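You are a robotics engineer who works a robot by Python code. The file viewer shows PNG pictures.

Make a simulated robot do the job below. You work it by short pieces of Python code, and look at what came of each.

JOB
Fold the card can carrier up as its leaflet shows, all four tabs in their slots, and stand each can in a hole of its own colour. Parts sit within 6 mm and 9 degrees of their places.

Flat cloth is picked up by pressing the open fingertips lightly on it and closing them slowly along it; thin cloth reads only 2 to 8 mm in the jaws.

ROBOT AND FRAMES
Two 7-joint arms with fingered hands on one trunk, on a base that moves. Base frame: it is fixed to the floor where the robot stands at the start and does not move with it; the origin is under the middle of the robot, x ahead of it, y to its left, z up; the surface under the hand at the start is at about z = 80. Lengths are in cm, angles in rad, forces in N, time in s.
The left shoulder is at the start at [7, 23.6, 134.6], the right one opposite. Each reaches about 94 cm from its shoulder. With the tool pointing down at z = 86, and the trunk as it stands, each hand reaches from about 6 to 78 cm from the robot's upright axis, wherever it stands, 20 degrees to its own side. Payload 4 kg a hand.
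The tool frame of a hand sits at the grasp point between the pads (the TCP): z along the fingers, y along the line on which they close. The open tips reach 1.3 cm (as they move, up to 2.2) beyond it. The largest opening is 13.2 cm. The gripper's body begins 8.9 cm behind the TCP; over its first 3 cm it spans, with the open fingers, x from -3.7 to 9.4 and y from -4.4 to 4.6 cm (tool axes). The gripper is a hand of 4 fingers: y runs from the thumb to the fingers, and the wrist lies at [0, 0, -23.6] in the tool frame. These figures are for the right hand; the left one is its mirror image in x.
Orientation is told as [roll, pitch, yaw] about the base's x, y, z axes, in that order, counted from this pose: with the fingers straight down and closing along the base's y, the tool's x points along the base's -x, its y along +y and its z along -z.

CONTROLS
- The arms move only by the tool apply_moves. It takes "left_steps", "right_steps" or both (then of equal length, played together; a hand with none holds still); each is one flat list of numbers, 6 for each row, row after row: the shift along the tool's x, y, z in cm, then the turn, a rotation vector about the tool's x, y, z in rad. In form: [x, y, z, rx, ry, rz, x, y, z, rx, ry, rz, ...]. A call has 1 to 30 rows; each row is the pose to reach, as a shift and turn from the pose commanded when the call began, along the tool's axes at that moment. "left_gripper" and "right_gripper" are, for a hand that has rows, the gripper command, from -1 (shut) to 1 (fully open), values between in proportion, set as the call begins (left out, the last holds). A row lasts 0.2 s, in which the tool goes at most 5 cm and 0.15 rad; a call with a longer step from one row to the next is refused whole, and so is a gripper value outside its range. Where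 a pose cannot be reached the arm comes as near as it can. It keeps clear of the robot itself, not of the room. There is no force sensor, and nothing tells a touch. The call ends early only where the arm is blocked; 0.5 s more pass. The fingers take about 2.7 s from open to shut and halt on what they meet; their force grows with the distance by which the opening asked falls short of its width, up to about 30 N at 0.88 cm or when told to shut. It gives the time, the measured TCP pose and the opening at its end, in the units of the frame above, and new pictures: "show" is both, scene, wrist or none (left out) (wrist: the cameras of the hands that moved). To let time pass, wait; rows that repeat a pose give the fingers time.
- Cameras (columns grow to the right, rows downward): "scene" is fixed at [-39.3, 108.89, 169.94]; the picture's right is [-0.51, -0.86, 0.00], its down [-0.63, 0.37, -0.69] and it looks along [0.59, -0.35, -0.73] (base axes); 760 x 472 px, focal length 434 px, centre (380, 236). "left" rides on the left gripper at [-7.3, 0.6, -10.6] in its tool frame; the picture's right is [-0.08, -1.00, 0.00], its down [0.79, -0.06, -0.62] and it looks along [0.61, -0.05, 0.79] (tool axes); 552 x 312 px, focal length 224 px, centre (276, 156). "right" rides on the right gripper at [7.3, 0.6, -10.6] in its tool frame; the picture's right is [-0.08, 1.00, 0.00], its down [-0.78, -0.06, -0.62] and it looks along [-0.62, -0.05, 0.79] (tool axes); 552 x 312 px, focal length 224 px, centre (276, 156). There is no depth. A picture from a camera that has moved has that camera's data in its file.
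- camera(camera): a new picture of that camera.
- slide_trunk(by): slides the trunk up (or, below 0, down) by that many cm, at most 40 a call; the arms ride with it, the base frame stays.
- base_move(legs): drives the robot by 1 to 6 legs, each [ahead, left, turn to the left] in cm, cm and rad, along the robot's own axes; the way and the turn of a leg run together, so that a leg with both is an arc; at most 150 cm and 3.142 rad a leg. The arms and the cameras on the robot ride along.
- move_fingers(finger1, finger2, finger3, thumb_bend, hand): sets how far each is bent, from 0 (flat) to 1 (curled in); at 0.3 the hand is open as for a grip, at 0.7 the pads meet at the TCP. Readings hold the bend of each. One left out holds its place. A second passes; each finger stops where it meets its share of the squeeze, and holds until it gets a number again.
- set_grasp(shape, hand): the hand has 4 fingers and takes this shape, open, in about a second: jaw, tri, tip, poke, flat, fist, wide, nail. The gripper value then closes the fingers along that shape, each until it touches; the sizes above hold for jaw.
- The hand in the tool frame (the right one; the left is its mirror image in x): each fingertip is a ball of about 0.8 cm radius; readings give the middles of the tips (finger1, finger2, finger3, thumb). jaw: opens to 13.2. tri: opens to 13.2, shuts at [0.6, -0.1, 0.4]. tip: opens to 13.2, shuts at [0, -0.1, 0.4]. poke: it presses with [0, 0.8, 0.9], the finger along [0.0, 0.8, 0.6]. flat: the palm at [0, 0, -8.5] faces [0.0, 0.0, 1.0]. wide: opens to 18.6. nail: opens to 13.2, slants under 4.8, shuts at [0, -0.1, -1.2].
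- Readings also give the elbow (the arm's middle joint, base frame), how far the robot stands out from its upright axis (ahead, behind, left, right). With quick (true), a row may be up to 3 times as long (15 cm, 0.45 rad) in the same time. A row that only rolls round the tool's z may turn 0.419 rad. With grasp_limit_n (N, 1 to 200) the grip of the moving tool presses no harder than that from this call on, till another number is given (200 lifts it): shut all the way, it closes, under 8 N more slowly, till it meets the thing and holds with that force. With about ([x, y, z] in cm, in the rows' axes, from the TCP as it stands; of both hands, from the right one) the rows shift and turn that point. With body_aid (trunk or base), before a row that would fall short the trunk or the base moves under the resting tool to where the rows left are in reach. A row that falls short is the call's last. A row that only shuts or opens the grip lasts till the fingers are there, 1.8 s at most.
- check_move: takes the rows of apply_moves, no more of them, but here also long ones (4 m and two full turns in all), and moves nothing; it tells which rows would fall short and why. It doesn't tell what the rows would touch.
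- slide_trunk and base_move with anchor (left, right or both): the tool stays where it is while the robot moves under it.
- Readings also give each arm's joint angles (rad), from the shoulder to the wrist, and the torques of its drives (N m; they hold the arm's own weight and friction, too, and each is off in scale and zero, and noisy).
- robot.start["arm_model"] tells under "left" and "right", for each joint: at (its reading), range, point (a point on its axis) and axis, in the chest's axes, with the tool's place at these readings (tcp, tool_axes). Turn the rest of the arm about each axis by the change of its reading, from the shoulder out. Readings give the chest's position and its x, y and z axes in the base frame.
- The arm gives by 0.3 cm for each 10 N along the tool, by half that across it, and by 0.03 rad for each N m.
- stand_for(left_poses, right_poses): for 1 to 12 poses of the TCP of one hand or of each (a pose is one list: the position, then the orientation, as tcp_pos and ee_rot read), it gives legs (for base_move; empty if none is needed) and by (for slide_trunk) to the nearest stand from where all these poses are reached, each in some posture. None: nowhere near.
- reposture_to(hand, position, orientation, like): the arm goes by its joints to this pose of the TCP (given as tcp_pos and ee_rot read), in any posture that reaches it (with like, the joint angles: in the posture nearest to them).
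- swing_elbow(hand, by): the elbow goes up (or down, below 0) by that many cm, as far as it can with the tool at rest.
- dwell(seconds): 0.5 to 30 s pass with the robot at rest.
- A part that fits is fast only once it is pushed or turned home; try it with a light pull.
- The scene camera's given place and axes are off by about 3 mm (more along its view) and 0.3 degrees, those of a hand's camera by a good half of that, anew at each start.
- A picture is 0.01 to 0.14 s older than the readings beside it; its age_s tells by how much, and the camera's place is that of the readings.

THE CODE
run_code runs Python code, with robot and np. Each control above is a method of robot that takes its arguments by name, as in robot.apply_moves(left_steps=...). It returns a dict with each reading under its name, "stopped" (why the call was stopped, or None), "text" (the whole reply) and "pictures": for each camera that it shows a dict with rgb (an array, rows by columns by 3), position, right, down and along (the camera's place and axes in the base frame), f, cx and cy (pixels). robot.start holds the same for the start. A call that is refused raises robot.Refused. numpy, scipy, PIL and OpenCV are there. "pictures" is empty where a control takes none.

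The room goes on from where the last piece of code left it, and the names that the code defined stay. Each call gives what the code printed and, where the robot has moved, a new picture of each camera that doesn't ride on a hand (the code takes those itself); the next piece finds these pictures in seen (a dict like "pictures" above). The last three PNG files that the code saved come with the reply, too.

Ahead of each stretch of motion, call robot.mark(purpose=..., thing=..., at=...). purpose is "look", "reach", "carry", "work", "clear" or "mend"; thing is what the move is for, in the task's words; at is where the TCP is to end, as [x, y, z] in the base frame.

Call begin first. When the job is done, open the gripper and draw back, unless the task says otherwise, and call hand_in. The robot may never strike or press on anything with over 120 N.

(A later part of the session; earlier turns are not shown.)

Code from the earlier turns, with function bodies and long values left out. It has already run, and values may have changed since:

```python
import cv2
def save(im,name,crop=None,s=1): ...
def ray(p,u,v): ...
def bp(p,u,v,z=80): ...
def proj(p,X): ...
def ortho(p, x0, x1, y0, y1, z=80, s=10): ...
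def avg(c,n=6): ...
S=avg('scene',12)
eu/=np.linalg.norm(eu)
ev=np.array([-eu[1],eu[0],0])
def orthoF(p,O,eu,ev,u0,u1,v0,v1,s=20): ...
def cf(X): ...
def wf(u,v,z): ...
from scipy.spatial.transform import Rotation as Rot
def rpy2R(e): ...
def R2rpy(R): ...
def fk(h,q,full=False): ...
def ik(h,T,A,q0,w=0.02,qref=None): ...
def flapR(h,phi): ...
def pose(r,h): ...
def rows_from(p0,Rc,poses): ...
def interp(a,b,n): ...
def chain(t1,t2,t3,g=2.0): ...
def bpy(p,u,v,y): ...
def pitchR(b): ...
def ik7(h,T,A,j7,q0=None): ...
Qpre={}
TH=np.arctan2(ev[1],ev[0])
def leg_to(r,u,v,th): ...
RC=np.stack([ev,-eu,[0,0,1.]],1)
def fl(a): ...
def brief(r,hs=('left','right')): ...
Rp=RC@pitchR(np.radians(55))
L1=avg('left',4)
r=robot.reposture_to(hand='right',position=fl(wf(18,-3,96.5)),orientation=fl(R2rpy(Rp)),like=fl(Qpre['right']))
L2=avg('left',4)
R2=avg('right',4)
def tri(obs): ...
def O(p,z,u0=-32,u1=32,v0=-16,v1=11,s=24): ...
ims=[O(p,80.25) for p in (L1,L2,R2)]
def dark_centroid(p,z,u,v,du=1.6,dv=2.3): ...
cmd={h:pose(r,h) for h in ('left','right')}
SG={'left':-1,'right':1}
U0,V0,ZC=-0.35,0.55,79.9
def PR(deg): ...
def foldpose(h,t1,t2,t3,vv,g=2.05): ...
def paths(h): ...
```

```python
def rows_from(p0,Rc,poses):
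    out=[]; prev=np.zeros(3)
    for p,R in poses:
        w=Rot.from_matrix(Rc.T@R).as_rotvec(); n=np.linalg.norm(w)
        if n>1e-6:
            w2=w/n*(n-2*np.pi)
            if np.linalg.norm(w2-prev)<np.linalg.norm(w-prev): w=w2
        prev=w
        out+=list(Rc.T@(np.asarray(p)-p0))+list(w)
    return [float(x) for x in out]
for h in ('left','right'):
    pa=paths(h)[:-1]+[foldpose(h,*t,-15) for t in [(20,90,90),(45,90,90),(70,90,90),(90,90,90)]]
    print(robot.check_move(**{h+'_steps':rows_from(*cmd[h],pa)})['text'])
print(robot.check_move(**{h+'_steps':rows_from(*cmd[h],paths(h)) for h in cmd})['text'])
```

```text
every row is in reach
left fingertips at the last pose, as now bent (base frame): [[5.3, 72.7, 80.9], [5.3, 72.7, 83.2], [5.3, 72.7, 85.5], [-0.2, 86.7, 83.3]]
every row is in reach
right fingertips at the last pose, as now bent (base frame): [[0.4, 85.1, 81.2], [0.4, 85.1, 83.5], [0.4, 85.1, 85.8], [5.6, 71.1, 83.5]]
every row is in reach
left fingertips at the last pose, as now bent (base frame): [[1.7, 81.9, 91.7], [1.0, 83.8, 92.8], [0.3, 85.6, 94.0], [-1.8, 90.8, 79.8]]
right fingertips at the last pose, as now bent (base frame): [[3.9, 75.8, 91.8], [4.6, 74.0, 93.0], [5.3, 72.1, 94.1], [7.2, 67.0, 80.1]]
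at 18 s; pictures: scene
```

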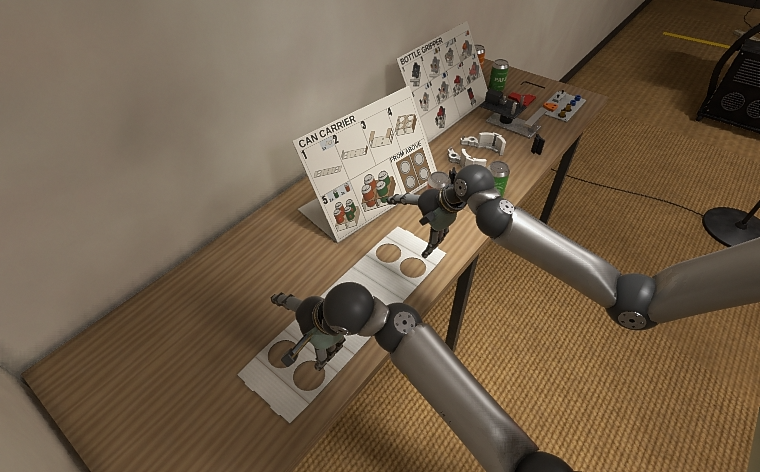

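```python
def seglen(a,b,ds,dr): return max(np.linalg.norm(a[0]-b[0])/ds,np.linalg.norm(Rot.from_matrix(a[1].T@b[1]).as_rotvec())/dr)
def plan(way,ds=2.5,dr=0.12,ease=True,n=None):
    hs=list(way); W={h:[cmd[h]]+list(way[h]) for h in hs}; m=len(W[hs[0]])
    seg=[max(1e-6,max(seglen(W[h][i],W[h][i+1],ds,dr) for h in hs)) for i in range(m-1)]
    cum=np.r_[0,np.cumsum(seg)]
    if n is None: n=max(1,int(np.ceil(cum[-1]+(1.0 if ease and cum[-1]>2 else 0))))
    w=np.ones(n)
    if ease and n>3: w[0]=w[-1]=0.5
    ss=np.cumsum(w)/w.sum()*cum[-1]; out={h:[] for h in hs}
    for s in ss:
        i=min(np.searchsorted(cum,s,side='left'),m-1); i=max(i,1); t=float(np.clip((s-cum[i-1])/seg[i-1],0,1))
        for h in hs:
            a,b=W[h][i-1],W[h][i]
            out[h].append((a[0]+(b[0]-a[0])*t,a[1]@Rot.from_rotvec(t*Rot.from_matrix(a[1].T@b[1]).as_rotvec()).as_matrix()))
    return out
def go(way,ds=2.5,dr=0.12,grip=None,ease=True,n=None,**kw):
    global r
    pl=plan(way,ds,dr,ease,n); N=len(next(iter(pl.values())))
    k=int(np.ceil(N/30)); sz=int(np.ceil(N/k))
    for i in range(0,N,sz):
        a={h+'_steps':rows_from(*cmd[h],pl[h][i:i+sz]) for h in pl}
        if grip and i==0: a.update({h+'_gripper':float(g) for h,g in grip.items()})
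        r=robot.apply_moves(**a,**kw)
        if r['stopped']:
            print('STOPPED',r['stopped']); print(r['text']); return r
        for h in pl: cmd[h]=pl[h][i:i+sz][-1]
    return r
def err(r,hs=('left','right')):
    for h in hs:
        p,R=pose(r,h)
        print(h,'uvz',cf(p),'dev',cf(p)-cf(cmd[h][0]),'rot(u,v,z) deg',np.degrees(Rot.from_matrix(R@cmd[h][1].T).as_rotvec()@np.stack([eu,ev,[0,0,1]],1)),'w',r[h+'_grip_width'],'tq',r[h+'_joint torques'])
def tips(r,h):
    p,R=pose(r,h); return np.array([cf(p+R@np.array(t)) for t in r[h+'_fingertips']])
robot.mark(purpose='reach',thing='card can carrier',at=fl(wf(U0+26,0.3,83)))
go({h:[(wf(U0+SG[h]*25,0,88),PR(55)),(wf(U0+SG[h]*26,0.3,84.0),PR(55))] for h in cmd},ds=2.2,grip={'left':-0.3,'right':-0.3})
err(r); brief(r)
for h in cmd: print(r[h+'_fingertips'],r[h+'_bend']); print(tips(r,h))
L3=avg('left',4);R3=avg('right',4)
save(L3,'l.png',None,2.5);save(R3,'r.png',None,2.5)
```

```text
left uvz [-26.43   0.42  83.94] dev [-0.08  0.12 -0.06] rot(u,v,z) deg [0.01 0.23 0.04] w 4.63 tq [18.53, -1.29, -3.38, 8.18, -0.4, 0.66, 0.1]
right uvz [25.77  0.36 83.95] dev [ 0.12  0.06 -0.05] rot(u,v,z) deg [0.07 0.   0.04] w 4.35 tq [20.71, 1.62, -1.67, 8.4, -0.34, 0.79, 0.09]
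t 20.6 stopped None
left uvz [-26.43   0.42  83.94] w 4.63 q [0.586, -0.161, 0.319, 1.03, 0.244, -0.935, 2.615] tq [18.53, -1.29, -3.38, 8.18, -0.4, 0.66, 0.1] elb [-19.14 -48.32 107.35]
right uvz [25.77  0.36 83.95] w 4.35 q [0.569, -0.148, 0.279, 1.044, 0.223, -0.944, 2.672] tq [20.71, 1.62, -1.67, 8.4, -0.34, 0.79, 0.09] elb [ 19.45 -48.96 107.33]
[[-2.3, 3.09, 0.59], [-0.09, 3.08, 0.63], [2.25, 3.09, 0.63], [0.04, -3.42, 0.36]] [0.56, 0.56, 0.56, 0.55]
[[-28.73  -1.77  81.69]
 [-26.52  -1.74  81.66]
 [-24.18  -1.74  81.64]
 [-26.38   3.43  85.61]]
[[2.27, 2.88, 0.5], [-0.1, 2.82, 0.5], [-2.23, 2.81, 0.48], [0.02, -3.07, 0.31]] [0.58, 0.58, 0.58, 0.56]
[[28.04 -1.71 81.89]
 [25.67 -1.66 81.92]
 [23.54 -1.67 81.94]
 [25.79  3.05 85.46]]
at 21 s; pictures: scene, l.png, r.png
```

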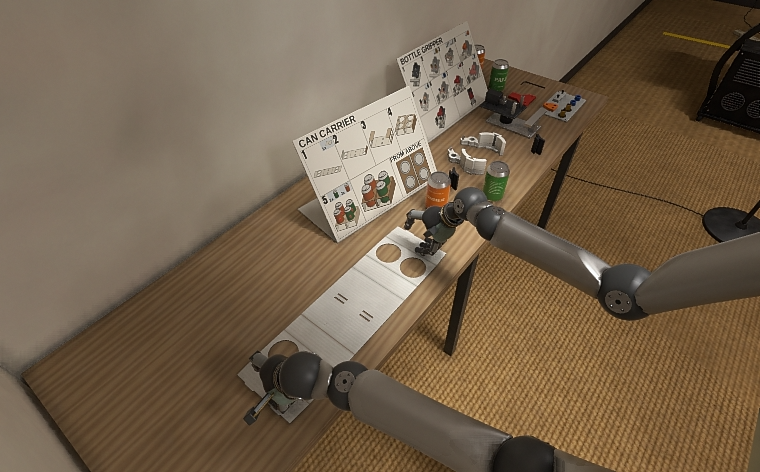

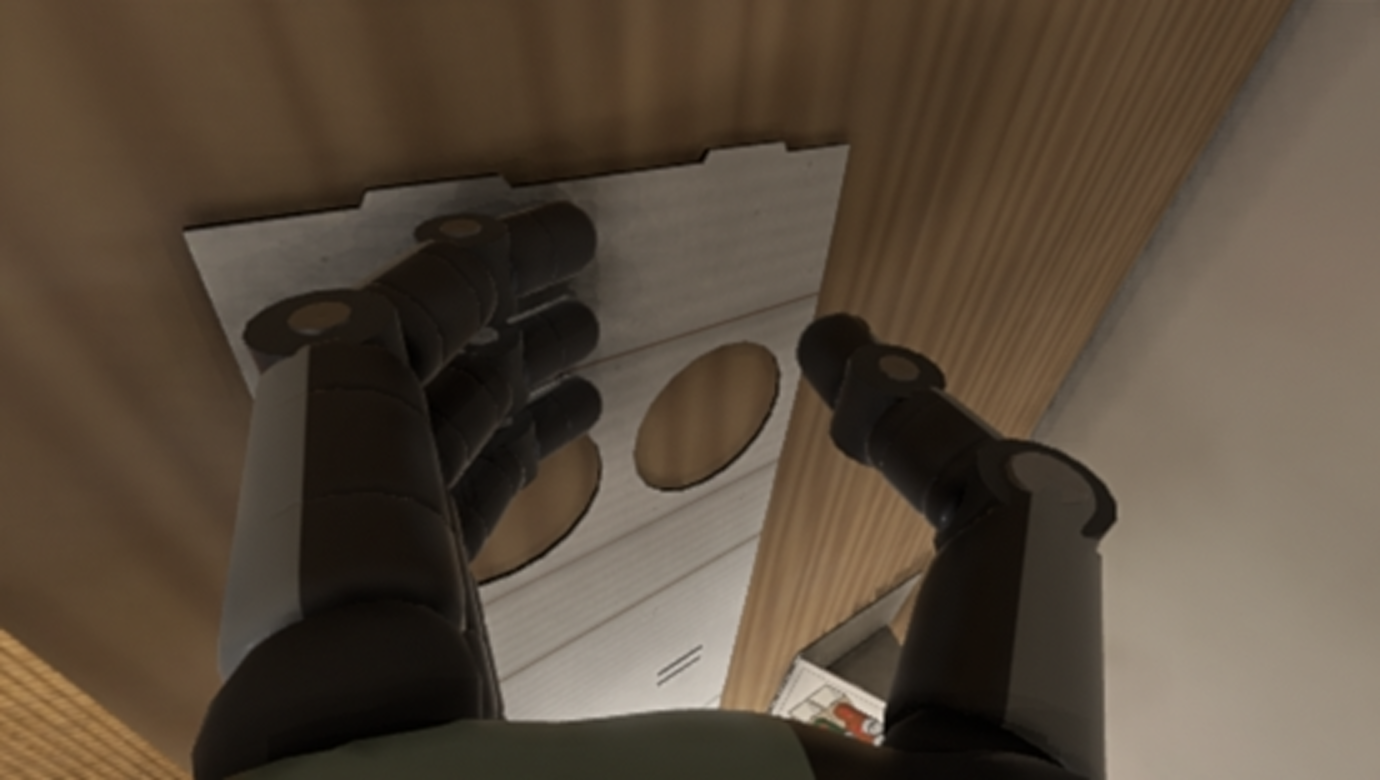

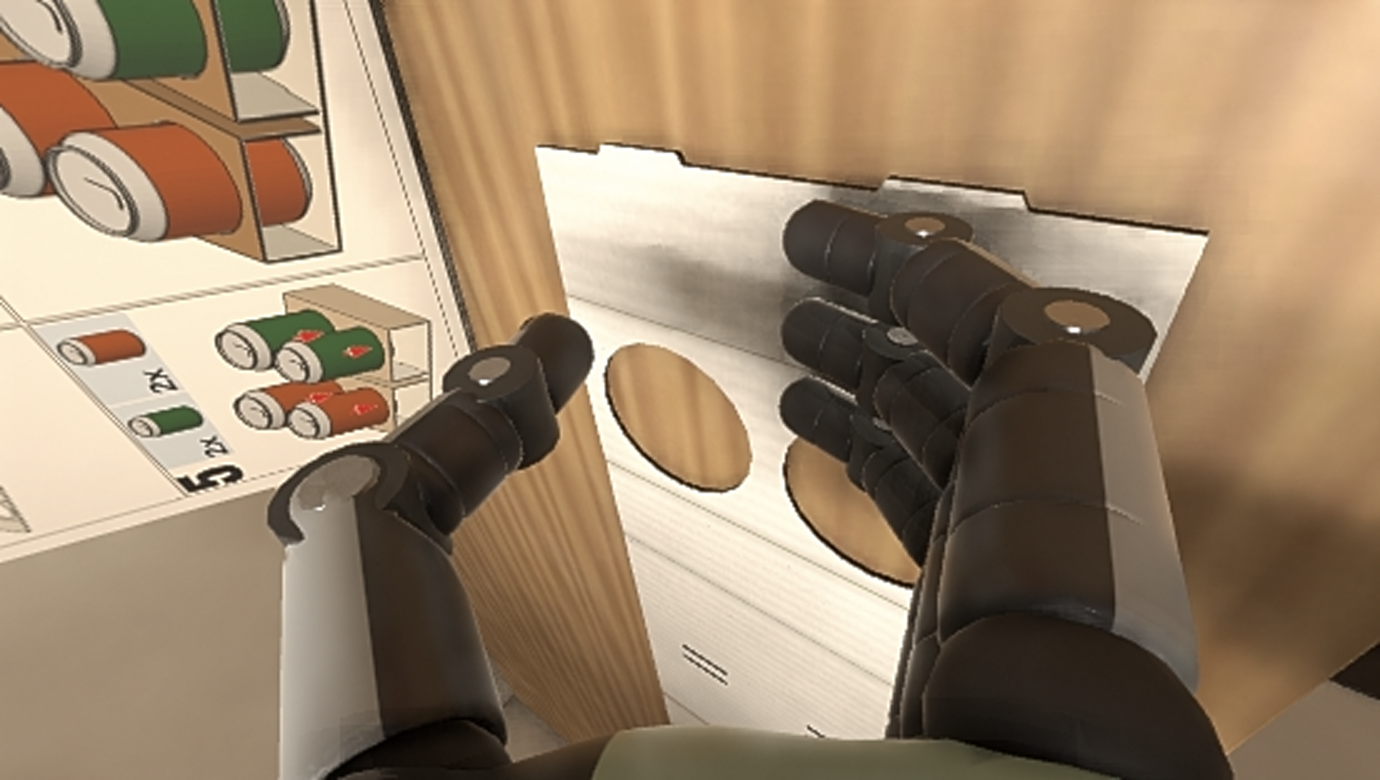

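```python
def toolpt(p,h,u,v,x,rr=None):
    P_,R_=pose(rr or r,h); o=R_.T@(p['position']-P_); d=R_.T@ray(p,u,v); t=(x-o[0])/d[0]; return o+t*d
f=lambda a:(a+0.5)/2.5-0.5
for uv in [(928,226),(1077,314),(975,228),(880,228),(1157,330),(1000,300)]: print('f1',toolpt(R3,'right',f(uv[0]),f(uv[1]),3.3))
for uv in [(488,369),(333,482)]: print('th',toolpt(R3,'right',f(uv[0]),f(uv[1]),1.05))
ims=[O(L3,80.0,-32,-8,-11,11,30),O(R3,80.0,8,32,-11,11,30)]
save(np.hstack(ims),'o.png')
save(R3,'r.png',(320,50,500,130),8)
```

```text
f1 [ 3.3   4.43 -1.06]
f1 [ 3.3   5.31 -4.26]
f1 [ 3.3   5.15 -1.3 ]
f1 [ 3.3   3.6  -0.99]
f1 [ 3.3   6.02 -4.75]
f1 [ 3.3   4.53 -3.77]
th [ 1.05 -4.16 -1.37]
th [ 1.05 -5.9  -4.37]
at 21 s; pictures: o.png, r.png
```

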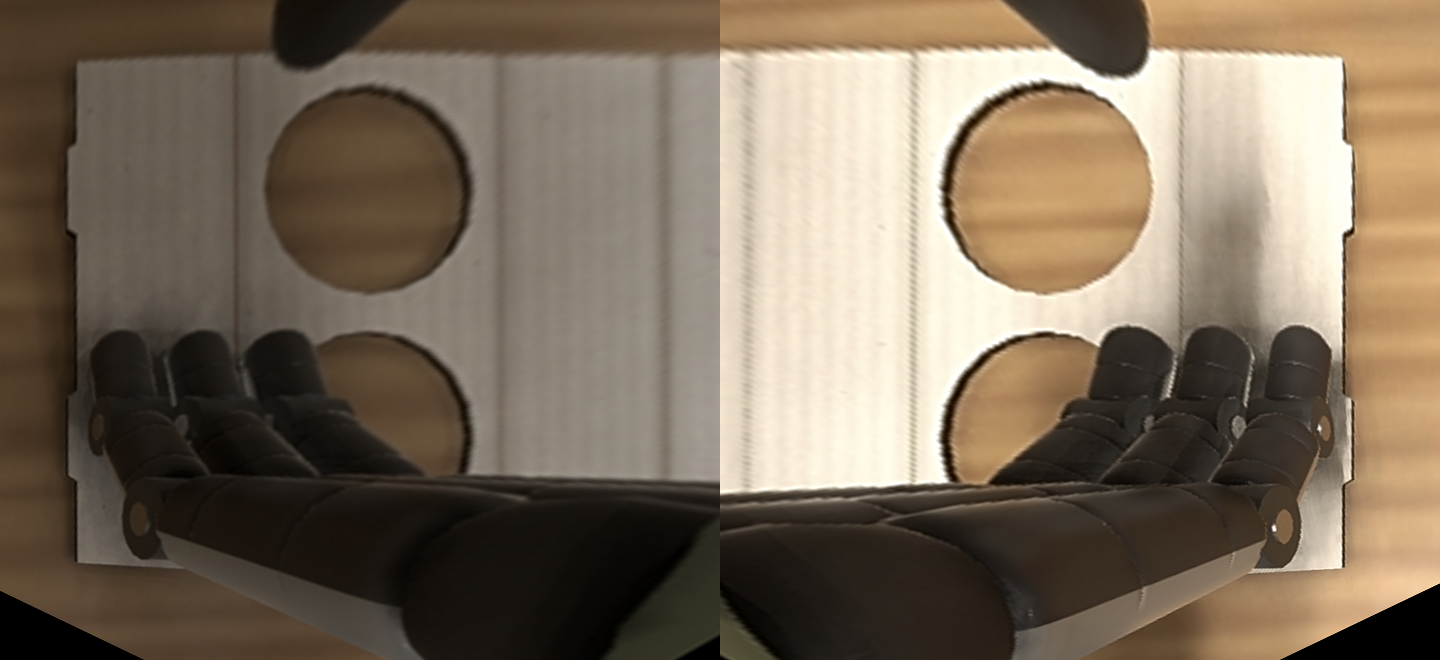

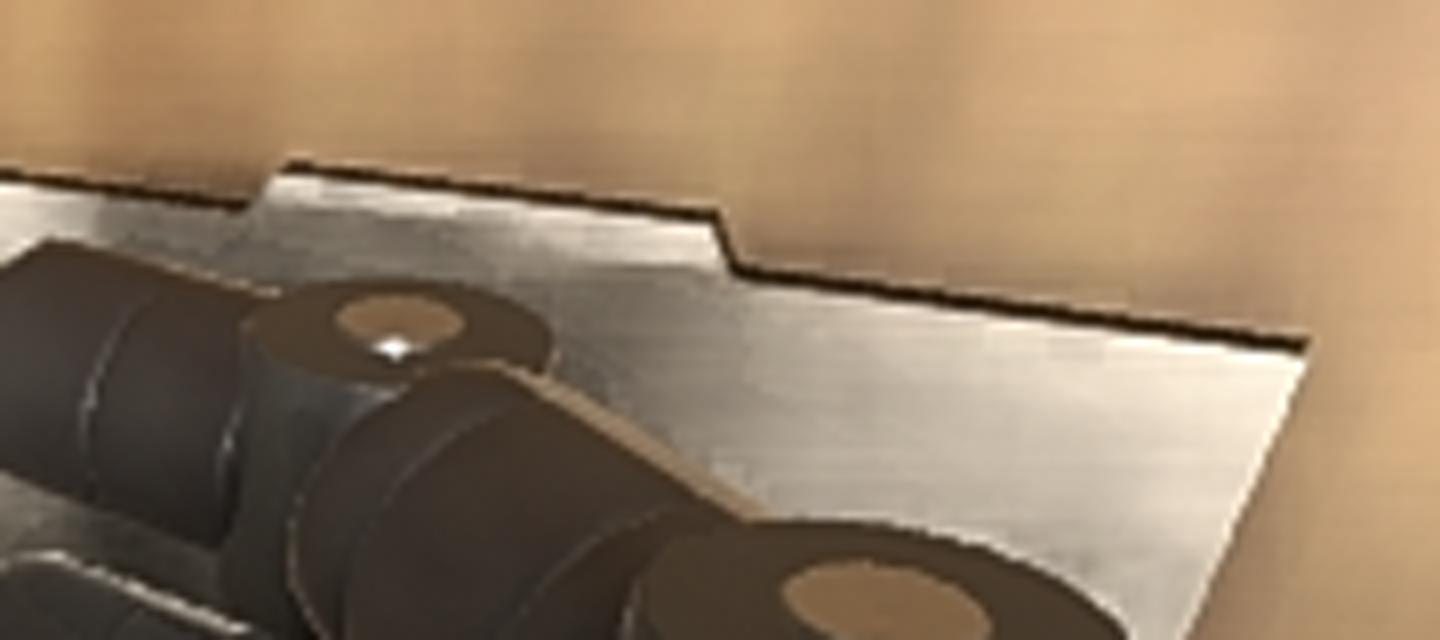

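```python
UA,LA,LB,LC=9.41,5.5,8.83,5.36; U0=-0.37
r0=r
robot.mark(purpose='work',thing='card can carrier',at=fl(wf(U0+26,-8.3,82.7)))
go({'left':[(wf(U0-26,0.3,84-1.08),PR(55))],'right':[(wf(U0+26,0.3,84-1.3),PR(55))]},n=3,ease=False)
err(r)
for h in cmd: print(r[h+'_fingertips'],r[h+'_bend']); print(tips(r,h))
```

```text
left uvz [-26.57   0.35  83.16] dev [-0.2   0.05  0.24] rot(u,v,z) deg [0.01 0.23 0.04] w 4.53 tq [16.36, -1.09, -2.61, 6.19, -0.12, 0.62, 0.17]
right uvz [25.81  0.38 83.07] dev [0.18 0.08 0.37] rot(u,v,z) deg [ 0.07 -0.11  0.04] w 4.51 tq [17.41, 2.23, -1.43, 5.56, -0.13, 0.38, 0.13]
[[-2.33, 2.97, 0.53], [-0.05, 3.06, 0.5], [2.29, 3.0, 0.46], [0.04, -3.34, 0.41]] [0.57, 0.57, 0.57, 0.56]
[[-28.91  -1.78  81.03]
 [-26.63  -1.87  81.  ]
 [-24.29  -1.84  81.05]
 [-26.53   3.32  84.74]]
[[2.25, 2.82, 0.52], [-0.06, 2.91, 0.45], [-2.28, 2.91, 0.58], [-0.04, -3.19, 0.27]] [0.57, 0.57, 0.57, 0.56]
[[28.06 -1.63 81.03]
 [25.75 -1.75 81.03]
 [23.53 -1.67 80.92]
 [25.76  3.14 84.68]]
at 22 s; pictures: scene
```

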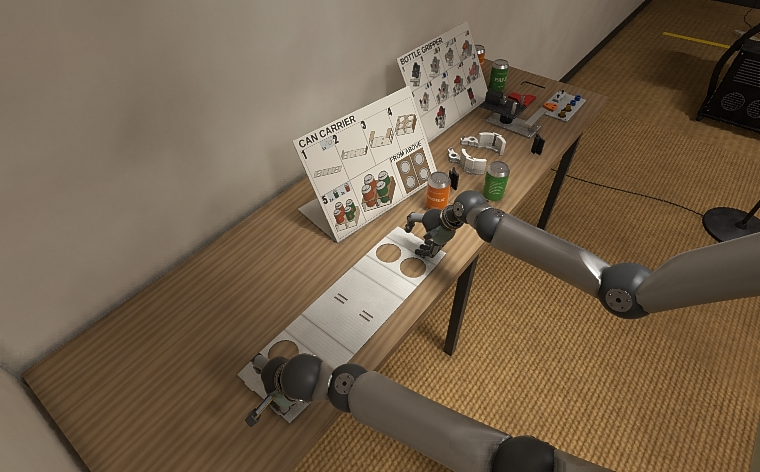

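```python
go({h:[(cmd[h][0]-8.6*ev,cmd[h][1])] for h in cmd},ds=1.2)
err(r)
for h in cmd: print(tips(r,h))
L4=avg('left',4);R4=avg('right',4)
ims=[O(L4,80.1,-32,-8,-20,2,30),O(R4,80.1,8,32,-20,2,30)]
save(np.hstack(ims),'o.png')
```

```text
left uvz [-26.54  -8.09  83.33] dev [-0.17  0.21  0.41] rot(u,v,z) deg [ 0.24  0.23 -0.02] w 4.6 tq [9.81, -1.82, -2.41, 4.75, 0.18, -0.52, 0.14]
right uvz [25.6  -8.32 83.4 ] dev [-0.03 -0.02  0.7 ] rot(u,v,z) deg [ 0.41 -0.   -0.08] w 4.64 tq [10.88, 1.28, 0.0, 4.79, 0.07, -0.4, 0.12]
[[-28.82 -10.36  81.08]
 [-26.5  -10.36  81.08]
 [-24.31 -10.3   81.2 ]
 [-26.49  -5.13  84.92]]
[[ 27.82 -10.64  81.12]
 [ 25.57 -10.69  81.21]
 [ 23.31 -10.71  81.11]
 [ 25.57  -5.57  85.03]]
at 24 s; pictures: scene, o.png
```

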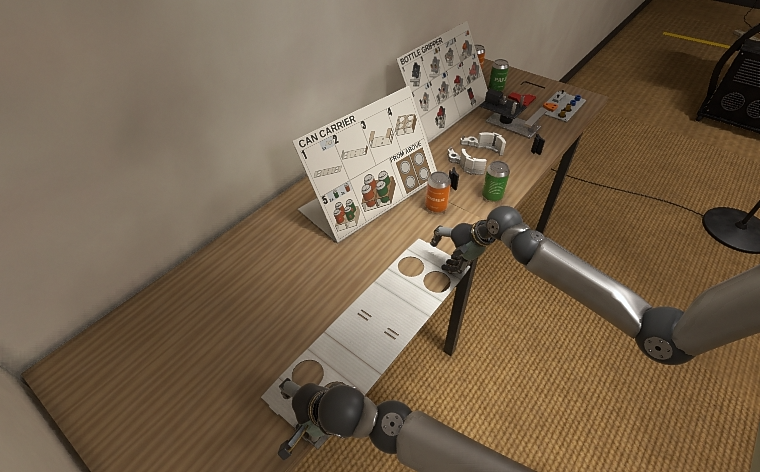

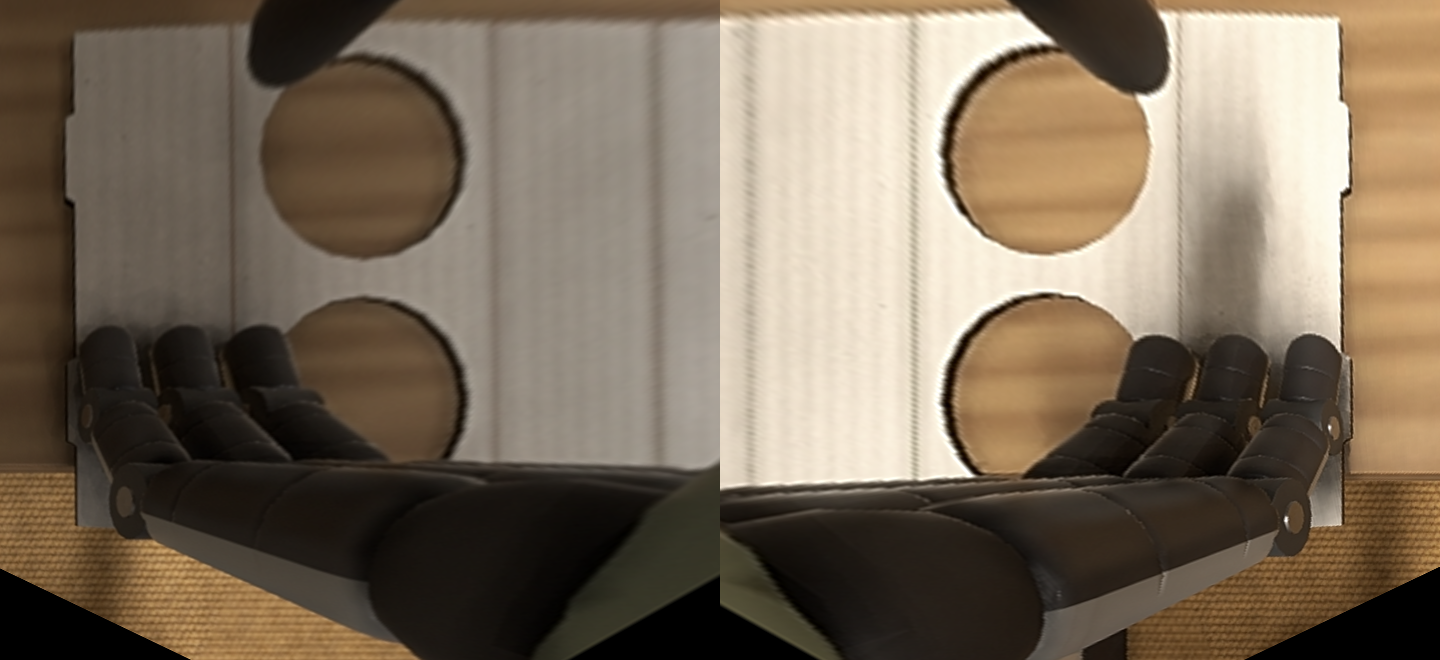

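```python
go({h:[(cmd[h][0]-1.45*ev+[0,0,0.1],cmd[h][1])] for h in cmd},n=3,ease=False)
err(r)
U0=-0.42
robot.mark(purpose='reach',thing='end flaps of the card can carrier',at=fl(wf(U0+25.8,-15.7,80.05)))
go({h:[(wf(U0+SG[h]*26,-9.9,84.4),PR(54)),(wf(U0+SG[h]*26,-12,85.3),PR(45)),(wf(U0+SG[h]*25.9,-18,84.8),PR(22)),(wf(U0+SG[h]*25.8,-20.3,82),PR(6)),(wf(U0+SG[h]*25.8,-19.6,80.05),PR(0))] for h in cmd},ds=1.8,dr=0.11)
err(r); brief(r)
L5=avg('left',4);R5=avg('right',4);S5=avg('scene',6)
save(L5,'l.png',None,2.5);save(R5,'r.png',None,2.5)
save(O(S5,80.2,-35,35,-25,5,22),'o.png')
```

```text
left uvz [-26.4   -9.53  83.41] dev [-0.03  0.22  0.39] rot(u,v,z) deg [ 0.12  0.11 -0.02] w 4.66 tq [9.8, -2.18, -1.51, 5.81, 0.08, -0.2, 0.13]
right uvz [25.68 -9.66 83.32] dev [0.05 0.09 0.52] rot(u,v,z) deg [ 0.24 -0.11  0.04] w 4.57 tq [8.67, 0.99, -0.2, 4.56, 0.06, -0.35, 0.05]
left uvz [-26.44 -19.51  79.95] dev [-0.22  0.09 -0.1 ] rot(u,v,z) deg [-0.16  0.11  0.15] w 4.63 tq [5.89, -0.5, -1.33, 7.61, -0.45, 1.1, 0.17]
right uvz [ 25.55 -19.44  79.99] dev [ 0.17  0.16 -0.06] rot(u,v,z) deg [-0.33  0.11  0.09] w 4.65 tq [6.44, 2.77, -0.32, 7.8, -0.39, 1.22, 0.08]
t 28.7 stopped None
left uvz [-26.44 -19.51  79.95] w 4.63 q [-0.147, -0.126, 0.34, 1.236, -0.396, 0.456, 2.885] tq [5.89, -0.5, -1.33, 7.61, -0.45, 1.1, 0.17] elb [-20.36 -71.99  99.67]
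right uvz [ 25.55 -19.44  79.99] w 4.65 q [-0.157, -0.136, 0.33, 1.257, -0.386, 0.445, 2.887] tq [6.44, 2.77, -0.32, 7.8, -0.39, 1.22, 0.08] elb [ 19.86 -72.34  99.57]
at 29 s; pictures: scene, l.png, r.png, o.png
```

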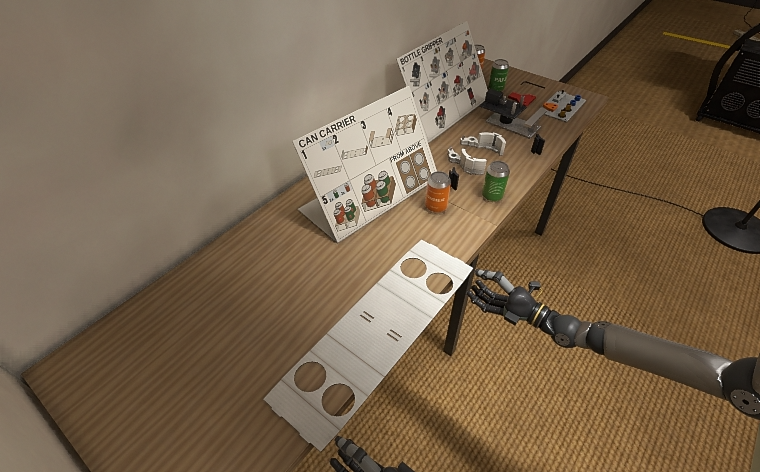

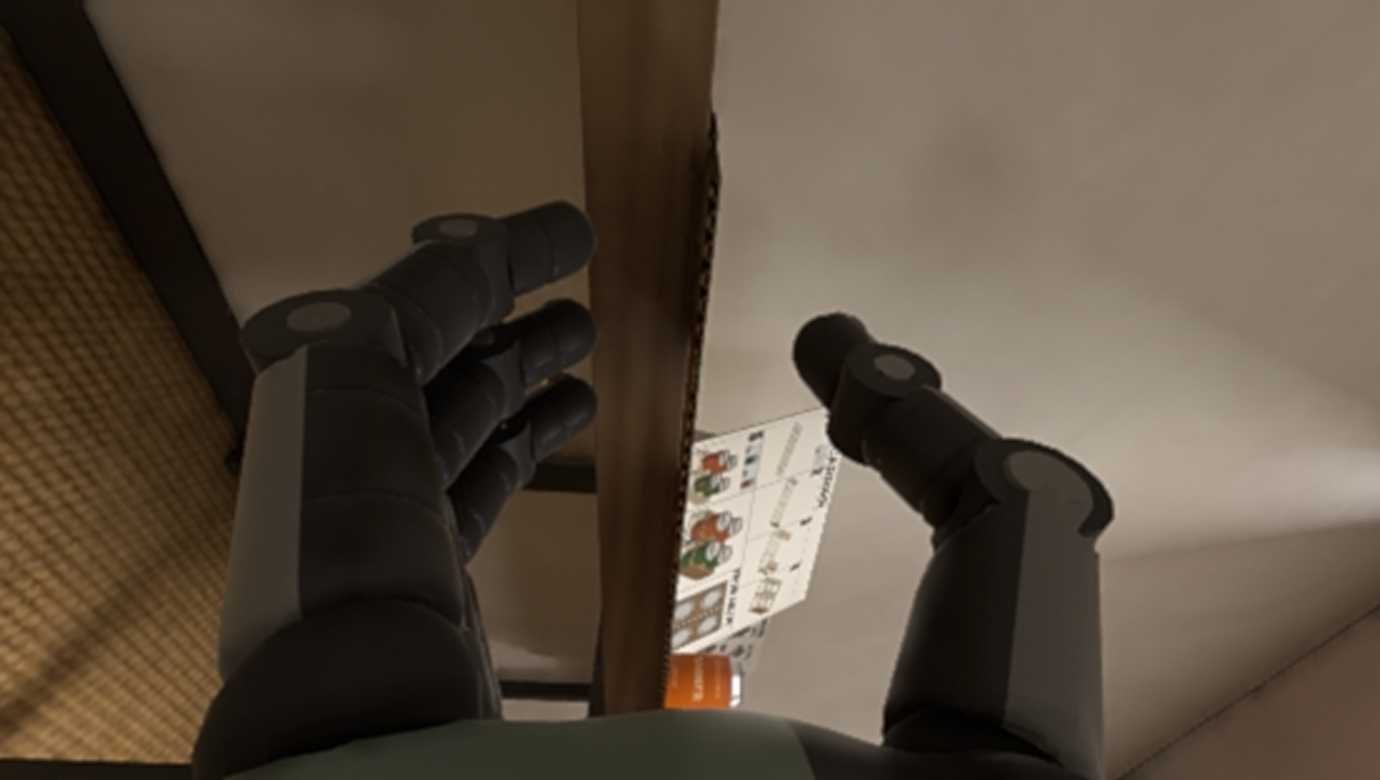

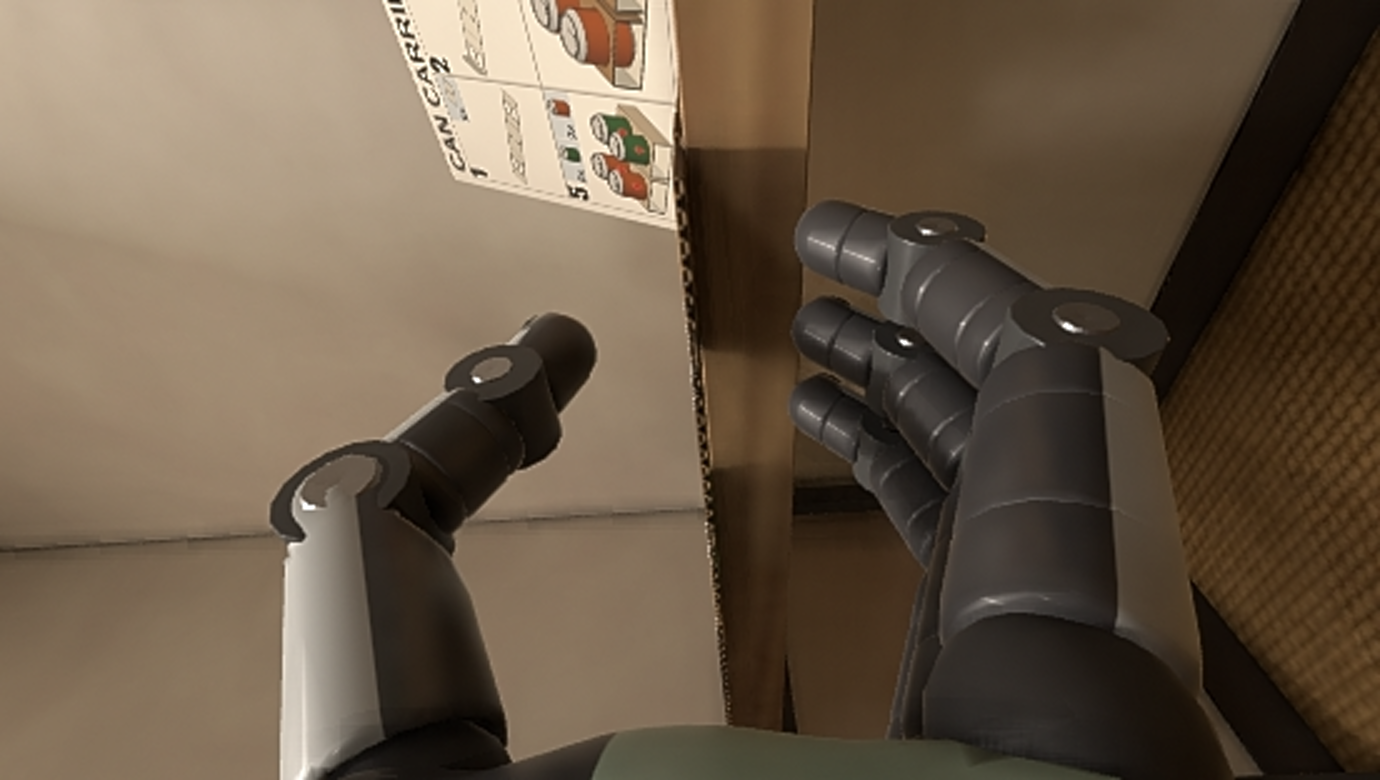

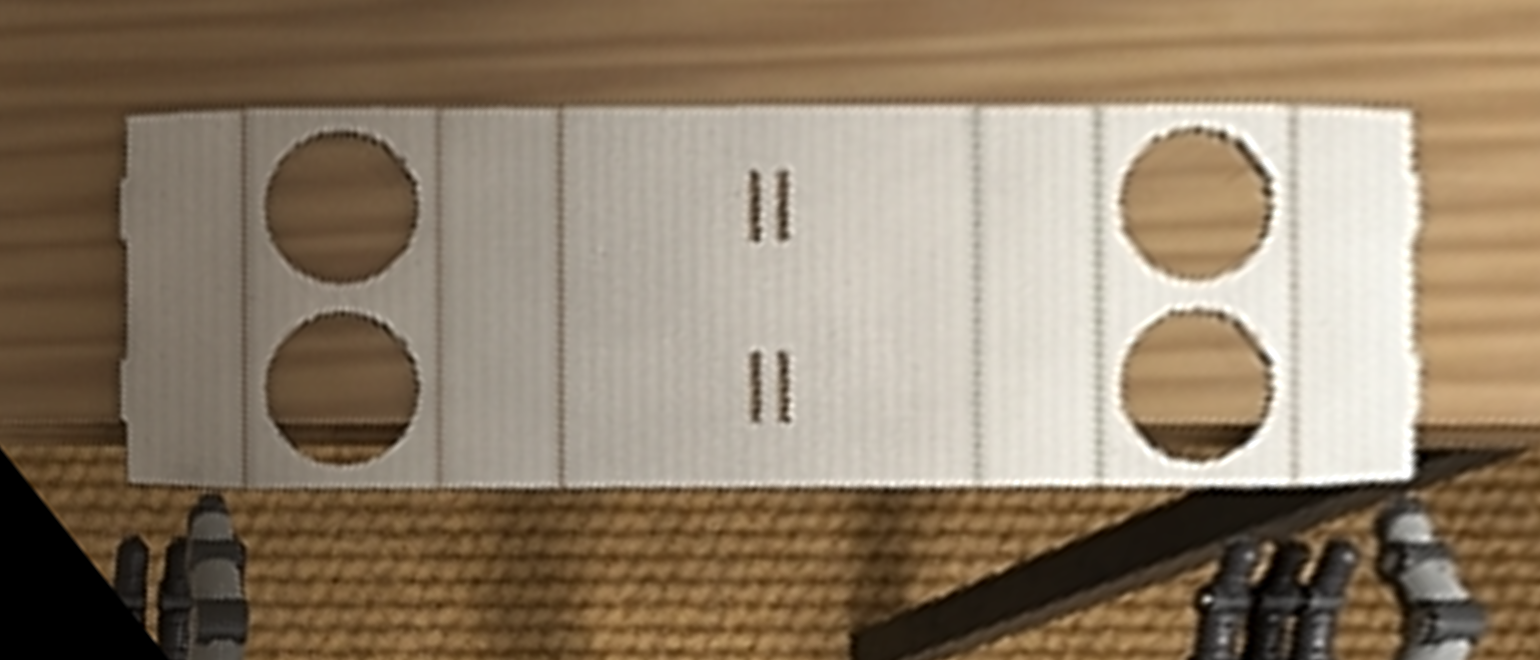

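```python
def V(p,vv,u0,u1,z0,z1,s=40): return orthoF(p,wf(0,vv,0),eu,np.array([0,0,1.]),u0,u1,z0,z1,s)
def gam(a,g=0.55): return (255*(a/255.)**g).astype(np.uint8)
a=gam(V(L5,-16.65,-32,-12,77,83,70)); b=gam(V(R5,-16.65,11,31,77,83,70))
for im in (a,b):
    for z in (79.5,80,80.5): cv2.line(im,(0,int((83-z)*70)),(60,int((83-z)*70)),(255,0,0),1); cv2.line(im,(1340,int((83-z)*70)),(1400,int((83-z)*70)),(255,0,0),1)
save(np.vstack([a,b]),'o.png')
for h in cmd: print(tips(r,h))
```

```text
[[-28.67 -19.03  76.81]
 [-26.39 -18.92  76.83]
 [-24.16 -19.03  76.74]
 [-26.39 -19.09  83.29]]
[[ 27.82 -18.96  76.95]
 [ 25.56 -18.83  76.79]
 [ 23.24 -18.92  76.88]
 [ 25.51 -19.15  83.18]]
at 29 s; pictures: o.png
```

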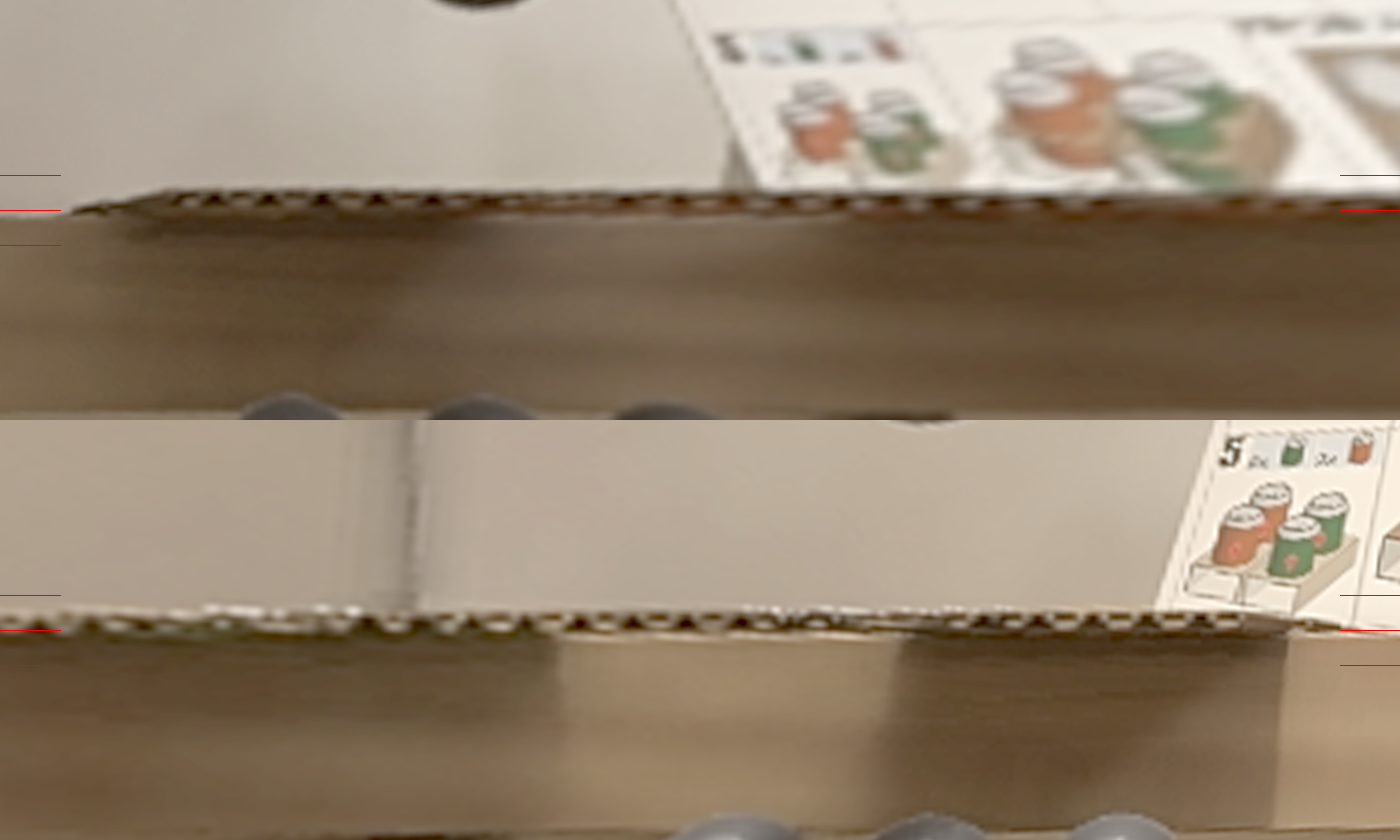

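```python
def uvz(u,v,z): return u*eu+v*ev+np.array([0,0,z])
cmd['left']=(cmd['left'][0]+uvz(-0.14,0.09,-0.07),Rot.from_rotvec(np.radians(0.15)*ev).as_matrix()@cmd['left'][1])
cmd['right']=(cmd['right'][0]+uvz(0.12,0.09,-0.05),cmd['right'][1])
U0=-0.43; ZC=80.14; VP=-15.45
def foldpose(h,t1,t2,t3,vv=None,g=2.05,du=0,dz=0):
    p,c,_,_=chain(t1,t2,t3,g); R=RC@flapR(h,c)
    return (wf(U0+SG[h]*(p[0]+du),VP if vv is None else vv,ZC+p[1]+dz)+0.1*R[:,1],R)
go({h:[foldpose(h,0,0,0)] for h in cmd},ds=1.2,grip={'left':-0.7,'right':-0.7})
err(r)
go({h:[cmd[h]] for h in cmd},n=1,grip={'left':-1,'right':-1},grasp_limit_n=20)
err(r)
for h in cmd: print(r[h+'_fingertips'],r[h+'_bend']); print(tips(r,h))
L6=avg('left',3);R6=avg('right',3);S6=avg('scene',6)
save(L6,'l.png',None,2.5);save(R6,'r.png',None,2.5)
save(O(S6,80.2,-35,35,-25,5,22),'o.png')
```

```text
left uvz [-26.22 -15.42  79.96] dev [-0.    0.03 -0.08] rot(u,v,z) deg [ 0.07 -0.17  0.09] w 2.02 tq [7.64, -0.58, -1.15, 7.46, -0.48, 1.08, 0.15]
right uvz [ 25.4  -15.46  80.19] dev [ 0.04 -0.01  0.15] rot(u,v,z) deg [-0.45  0.11  0.09] w 2.0 tq [8.74, 1.94, -0.49, 7.65, -0.48, 1.13, 0.11]
left uvz [-26.23 -15.39  79.95] dev [-0.01  0.06 -0.09] rot(u,v,z) deg [ 0.07 -0.23  0.09] w 0.02 tq [7.66, -1.08, -1.48, 7.79, -0.5, 1.09, 0.14]
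right uvz [ 25.38 -15.44  80.17] dev [0.02 0.01 0.13] rot(u,v,z) deg [-0.45  0.06  0.21] w 0.06 tq [8.69, 2.85, -0.35, 7.87, -0.57, 1.24, 0.15]
[[-2.26, 0.62, 0.5], [0.05, 0.68, 0.43], [2.27, 0.56, 0.49], [0.05, -0.97, 0.29]] [0.71, 0.71, 0.71, 0.69]
[[-28.49 -14.9   79.32]
 [-26.18 -14.96  79.27]
 [-23.96 -14.9   79.4 ]
 [-26.19 -15.11  80.92]]
[[2.33, 0.66, 0.41], [0.05, 0.57, 0.51], [-2.22, 0.64, 0.42], [-0.07, -0.96, 0.29]] [0.71, 0.71, 0.71, 0.69]
[[ 27.71 -15.03  79.5 ]
 [ 25.43 -14.93  79.6 ]
 [ 23.16 -15.03  79.53]
 [ 25.31 -15.14  81.13]]
at 32 s; pictures: scene, l.png, r.png, o.png
```

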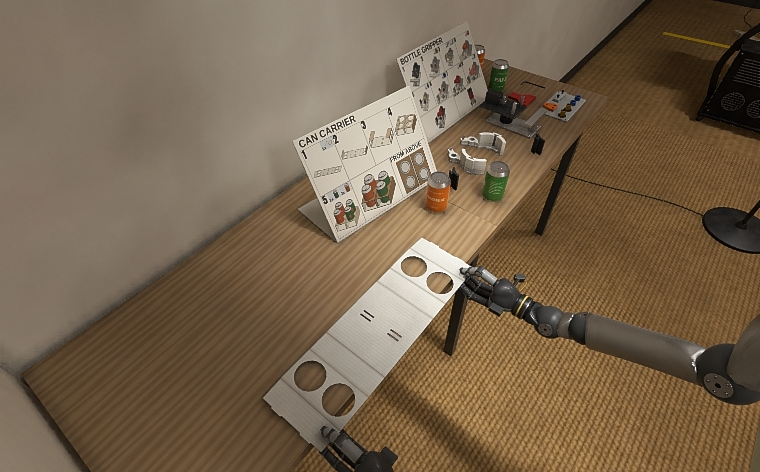

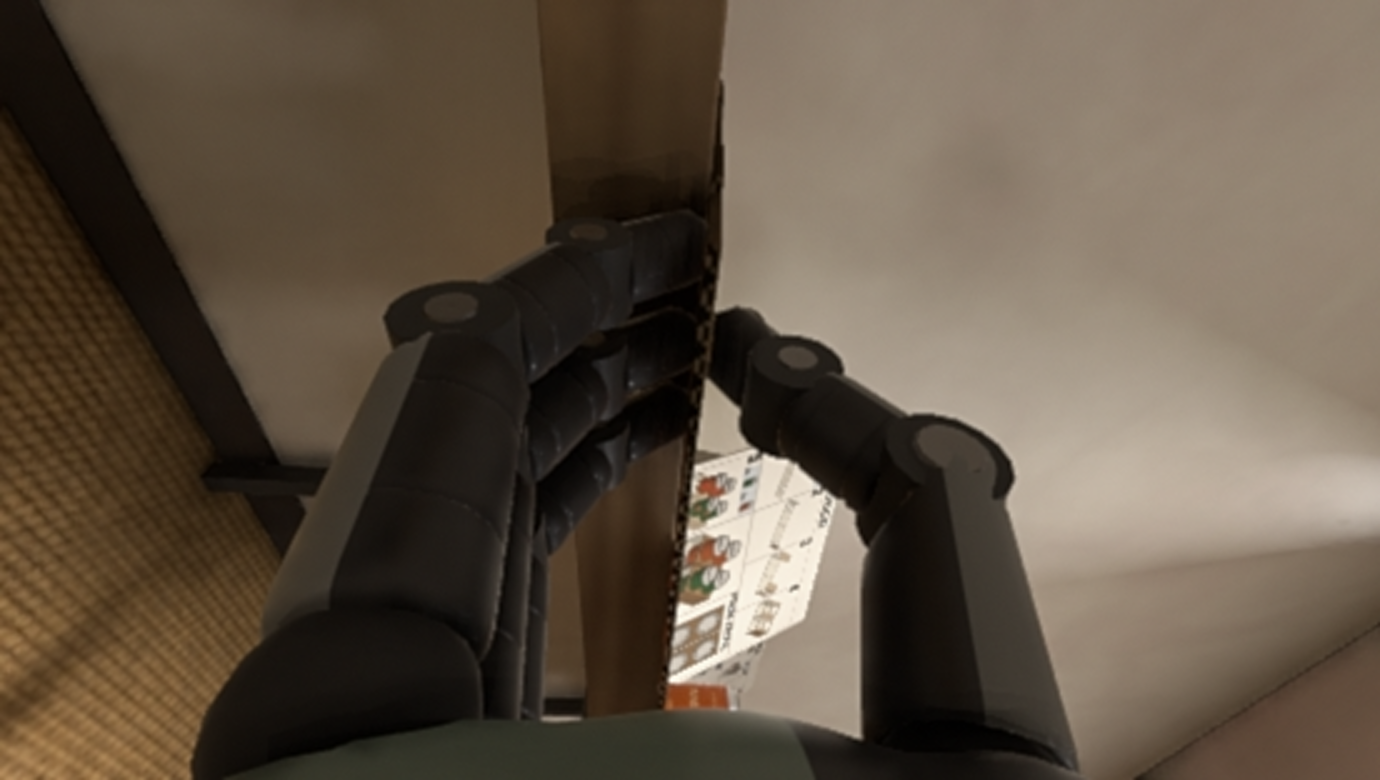

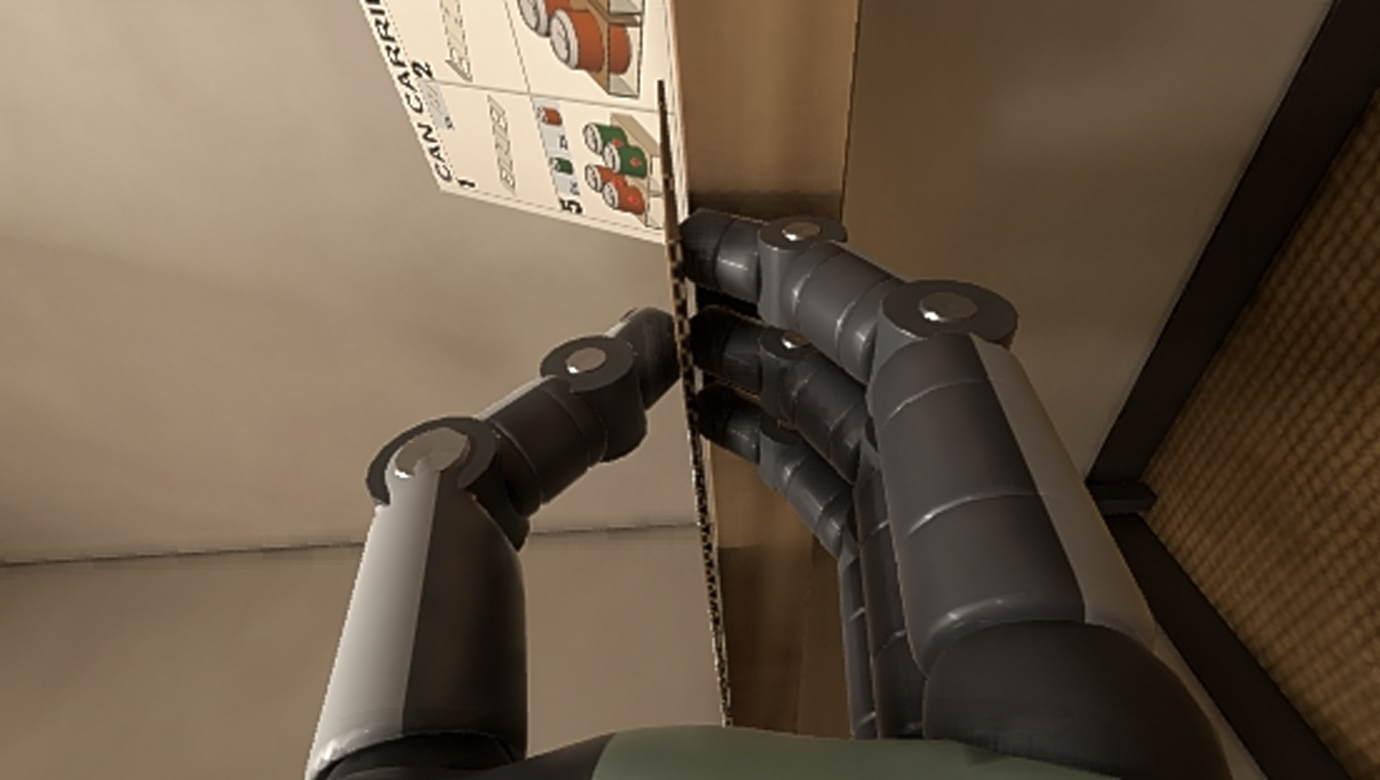

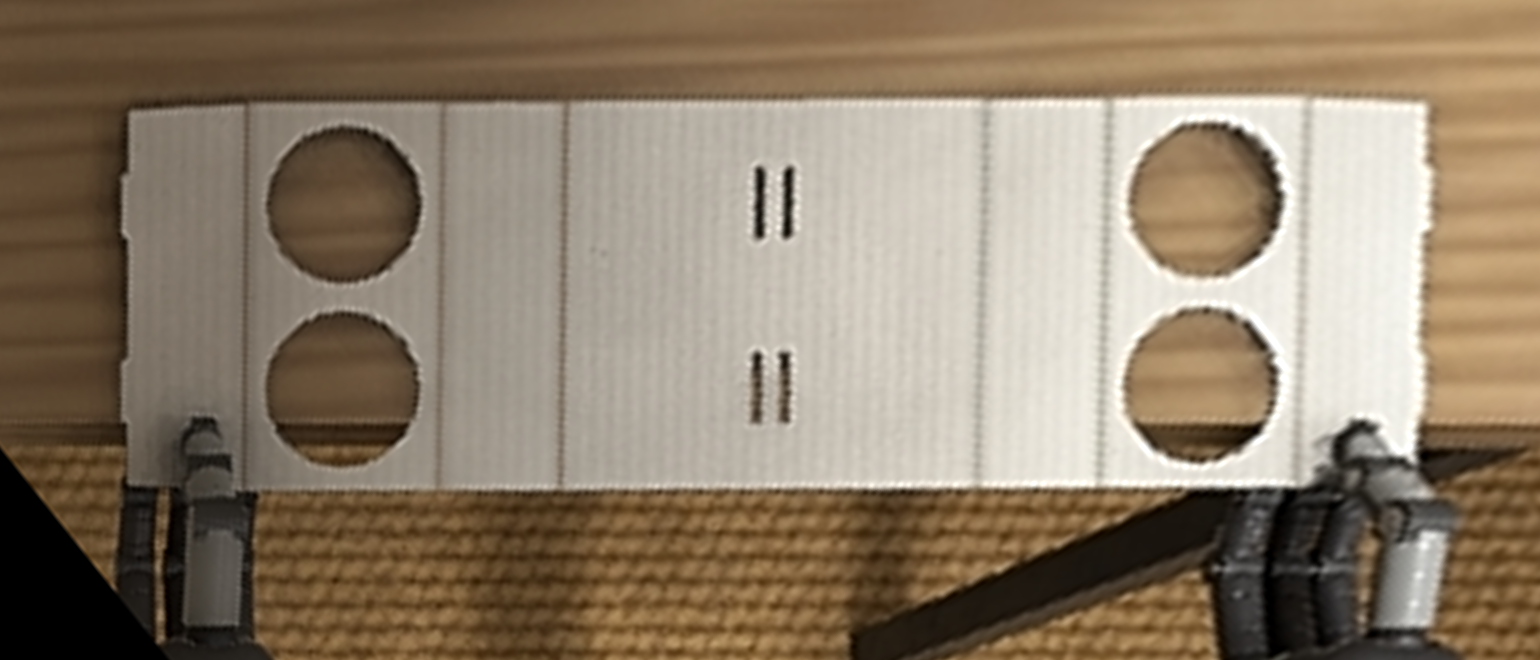

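```python
def fold(seq,hs=('left','right'),ds=1.5,dr=0.11,**kw):
    way={h:[] for h in hs}
    for a,b in zip(seq[:-1],seq[1:]):
        a=np.array(a,float);b=np.array(b,float); k=max(1,int(np.abs(b-a).max()/4))
        for t in np.arange(1,k+1)/k:
            for h in hs: way[h].append(foldpose(h,*(a+(b-a)*t),**kw))
    return go(way,ds=ds,dr=dr)
robot.mark(purpose='work',thing='end flaps of the card can carrier',at=fl(foldpose('right',0,0,90)[0]))
fold([(0,0,0),(0,0,90)])
err(r)
for h in cmd: print(r[h+'_fingertips'],r[h+'_bend'])
L7=avg('left',3);R7=avg('right',3);S7=avg('scene',6)
save(L7,'l.png',None,2.5);save(R7,'r.png',None,2.5)
save(S7,'s.png',(245,215,515,472),5)
```

```text
left uvz [-24.28 -15.36  82.13] dev [-0.01  0.09 -0.06] rot(u,v,z) deg [ 0.06 -0.27  0.14] w 0.02 tq [5.55, -0.36, -1.13, 6.76, -0.28, 0.48, 0.05]
right uvz [ 23.44 -15.44  82.32] dev [0.03 0.01 0.13] rot(u,v,z) deg [-0.1   0.01 -0.06] w 0.03 tq [6.67, 2.05, -0.6, 7.65, -0.57, 0.71, -0.01]
[[-2.26, 0.62, 0.5], [0.05, 0.68, 0.43], [2.23, 0.42, 0.4], [0.05, -0.97, 0.29]] [0.71, 0.71, 0.72, 0.69]
[[2.27, 0.7, 0.5], [0.05, 0.57, 0.51], [-2.26, 0.33, 0.44], [0.02, -0.96, 0.2]] [0.71, 0.71, 0.72, 0.69]
at 36 s; pictures: scene, l.png, r.png, s.png
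```

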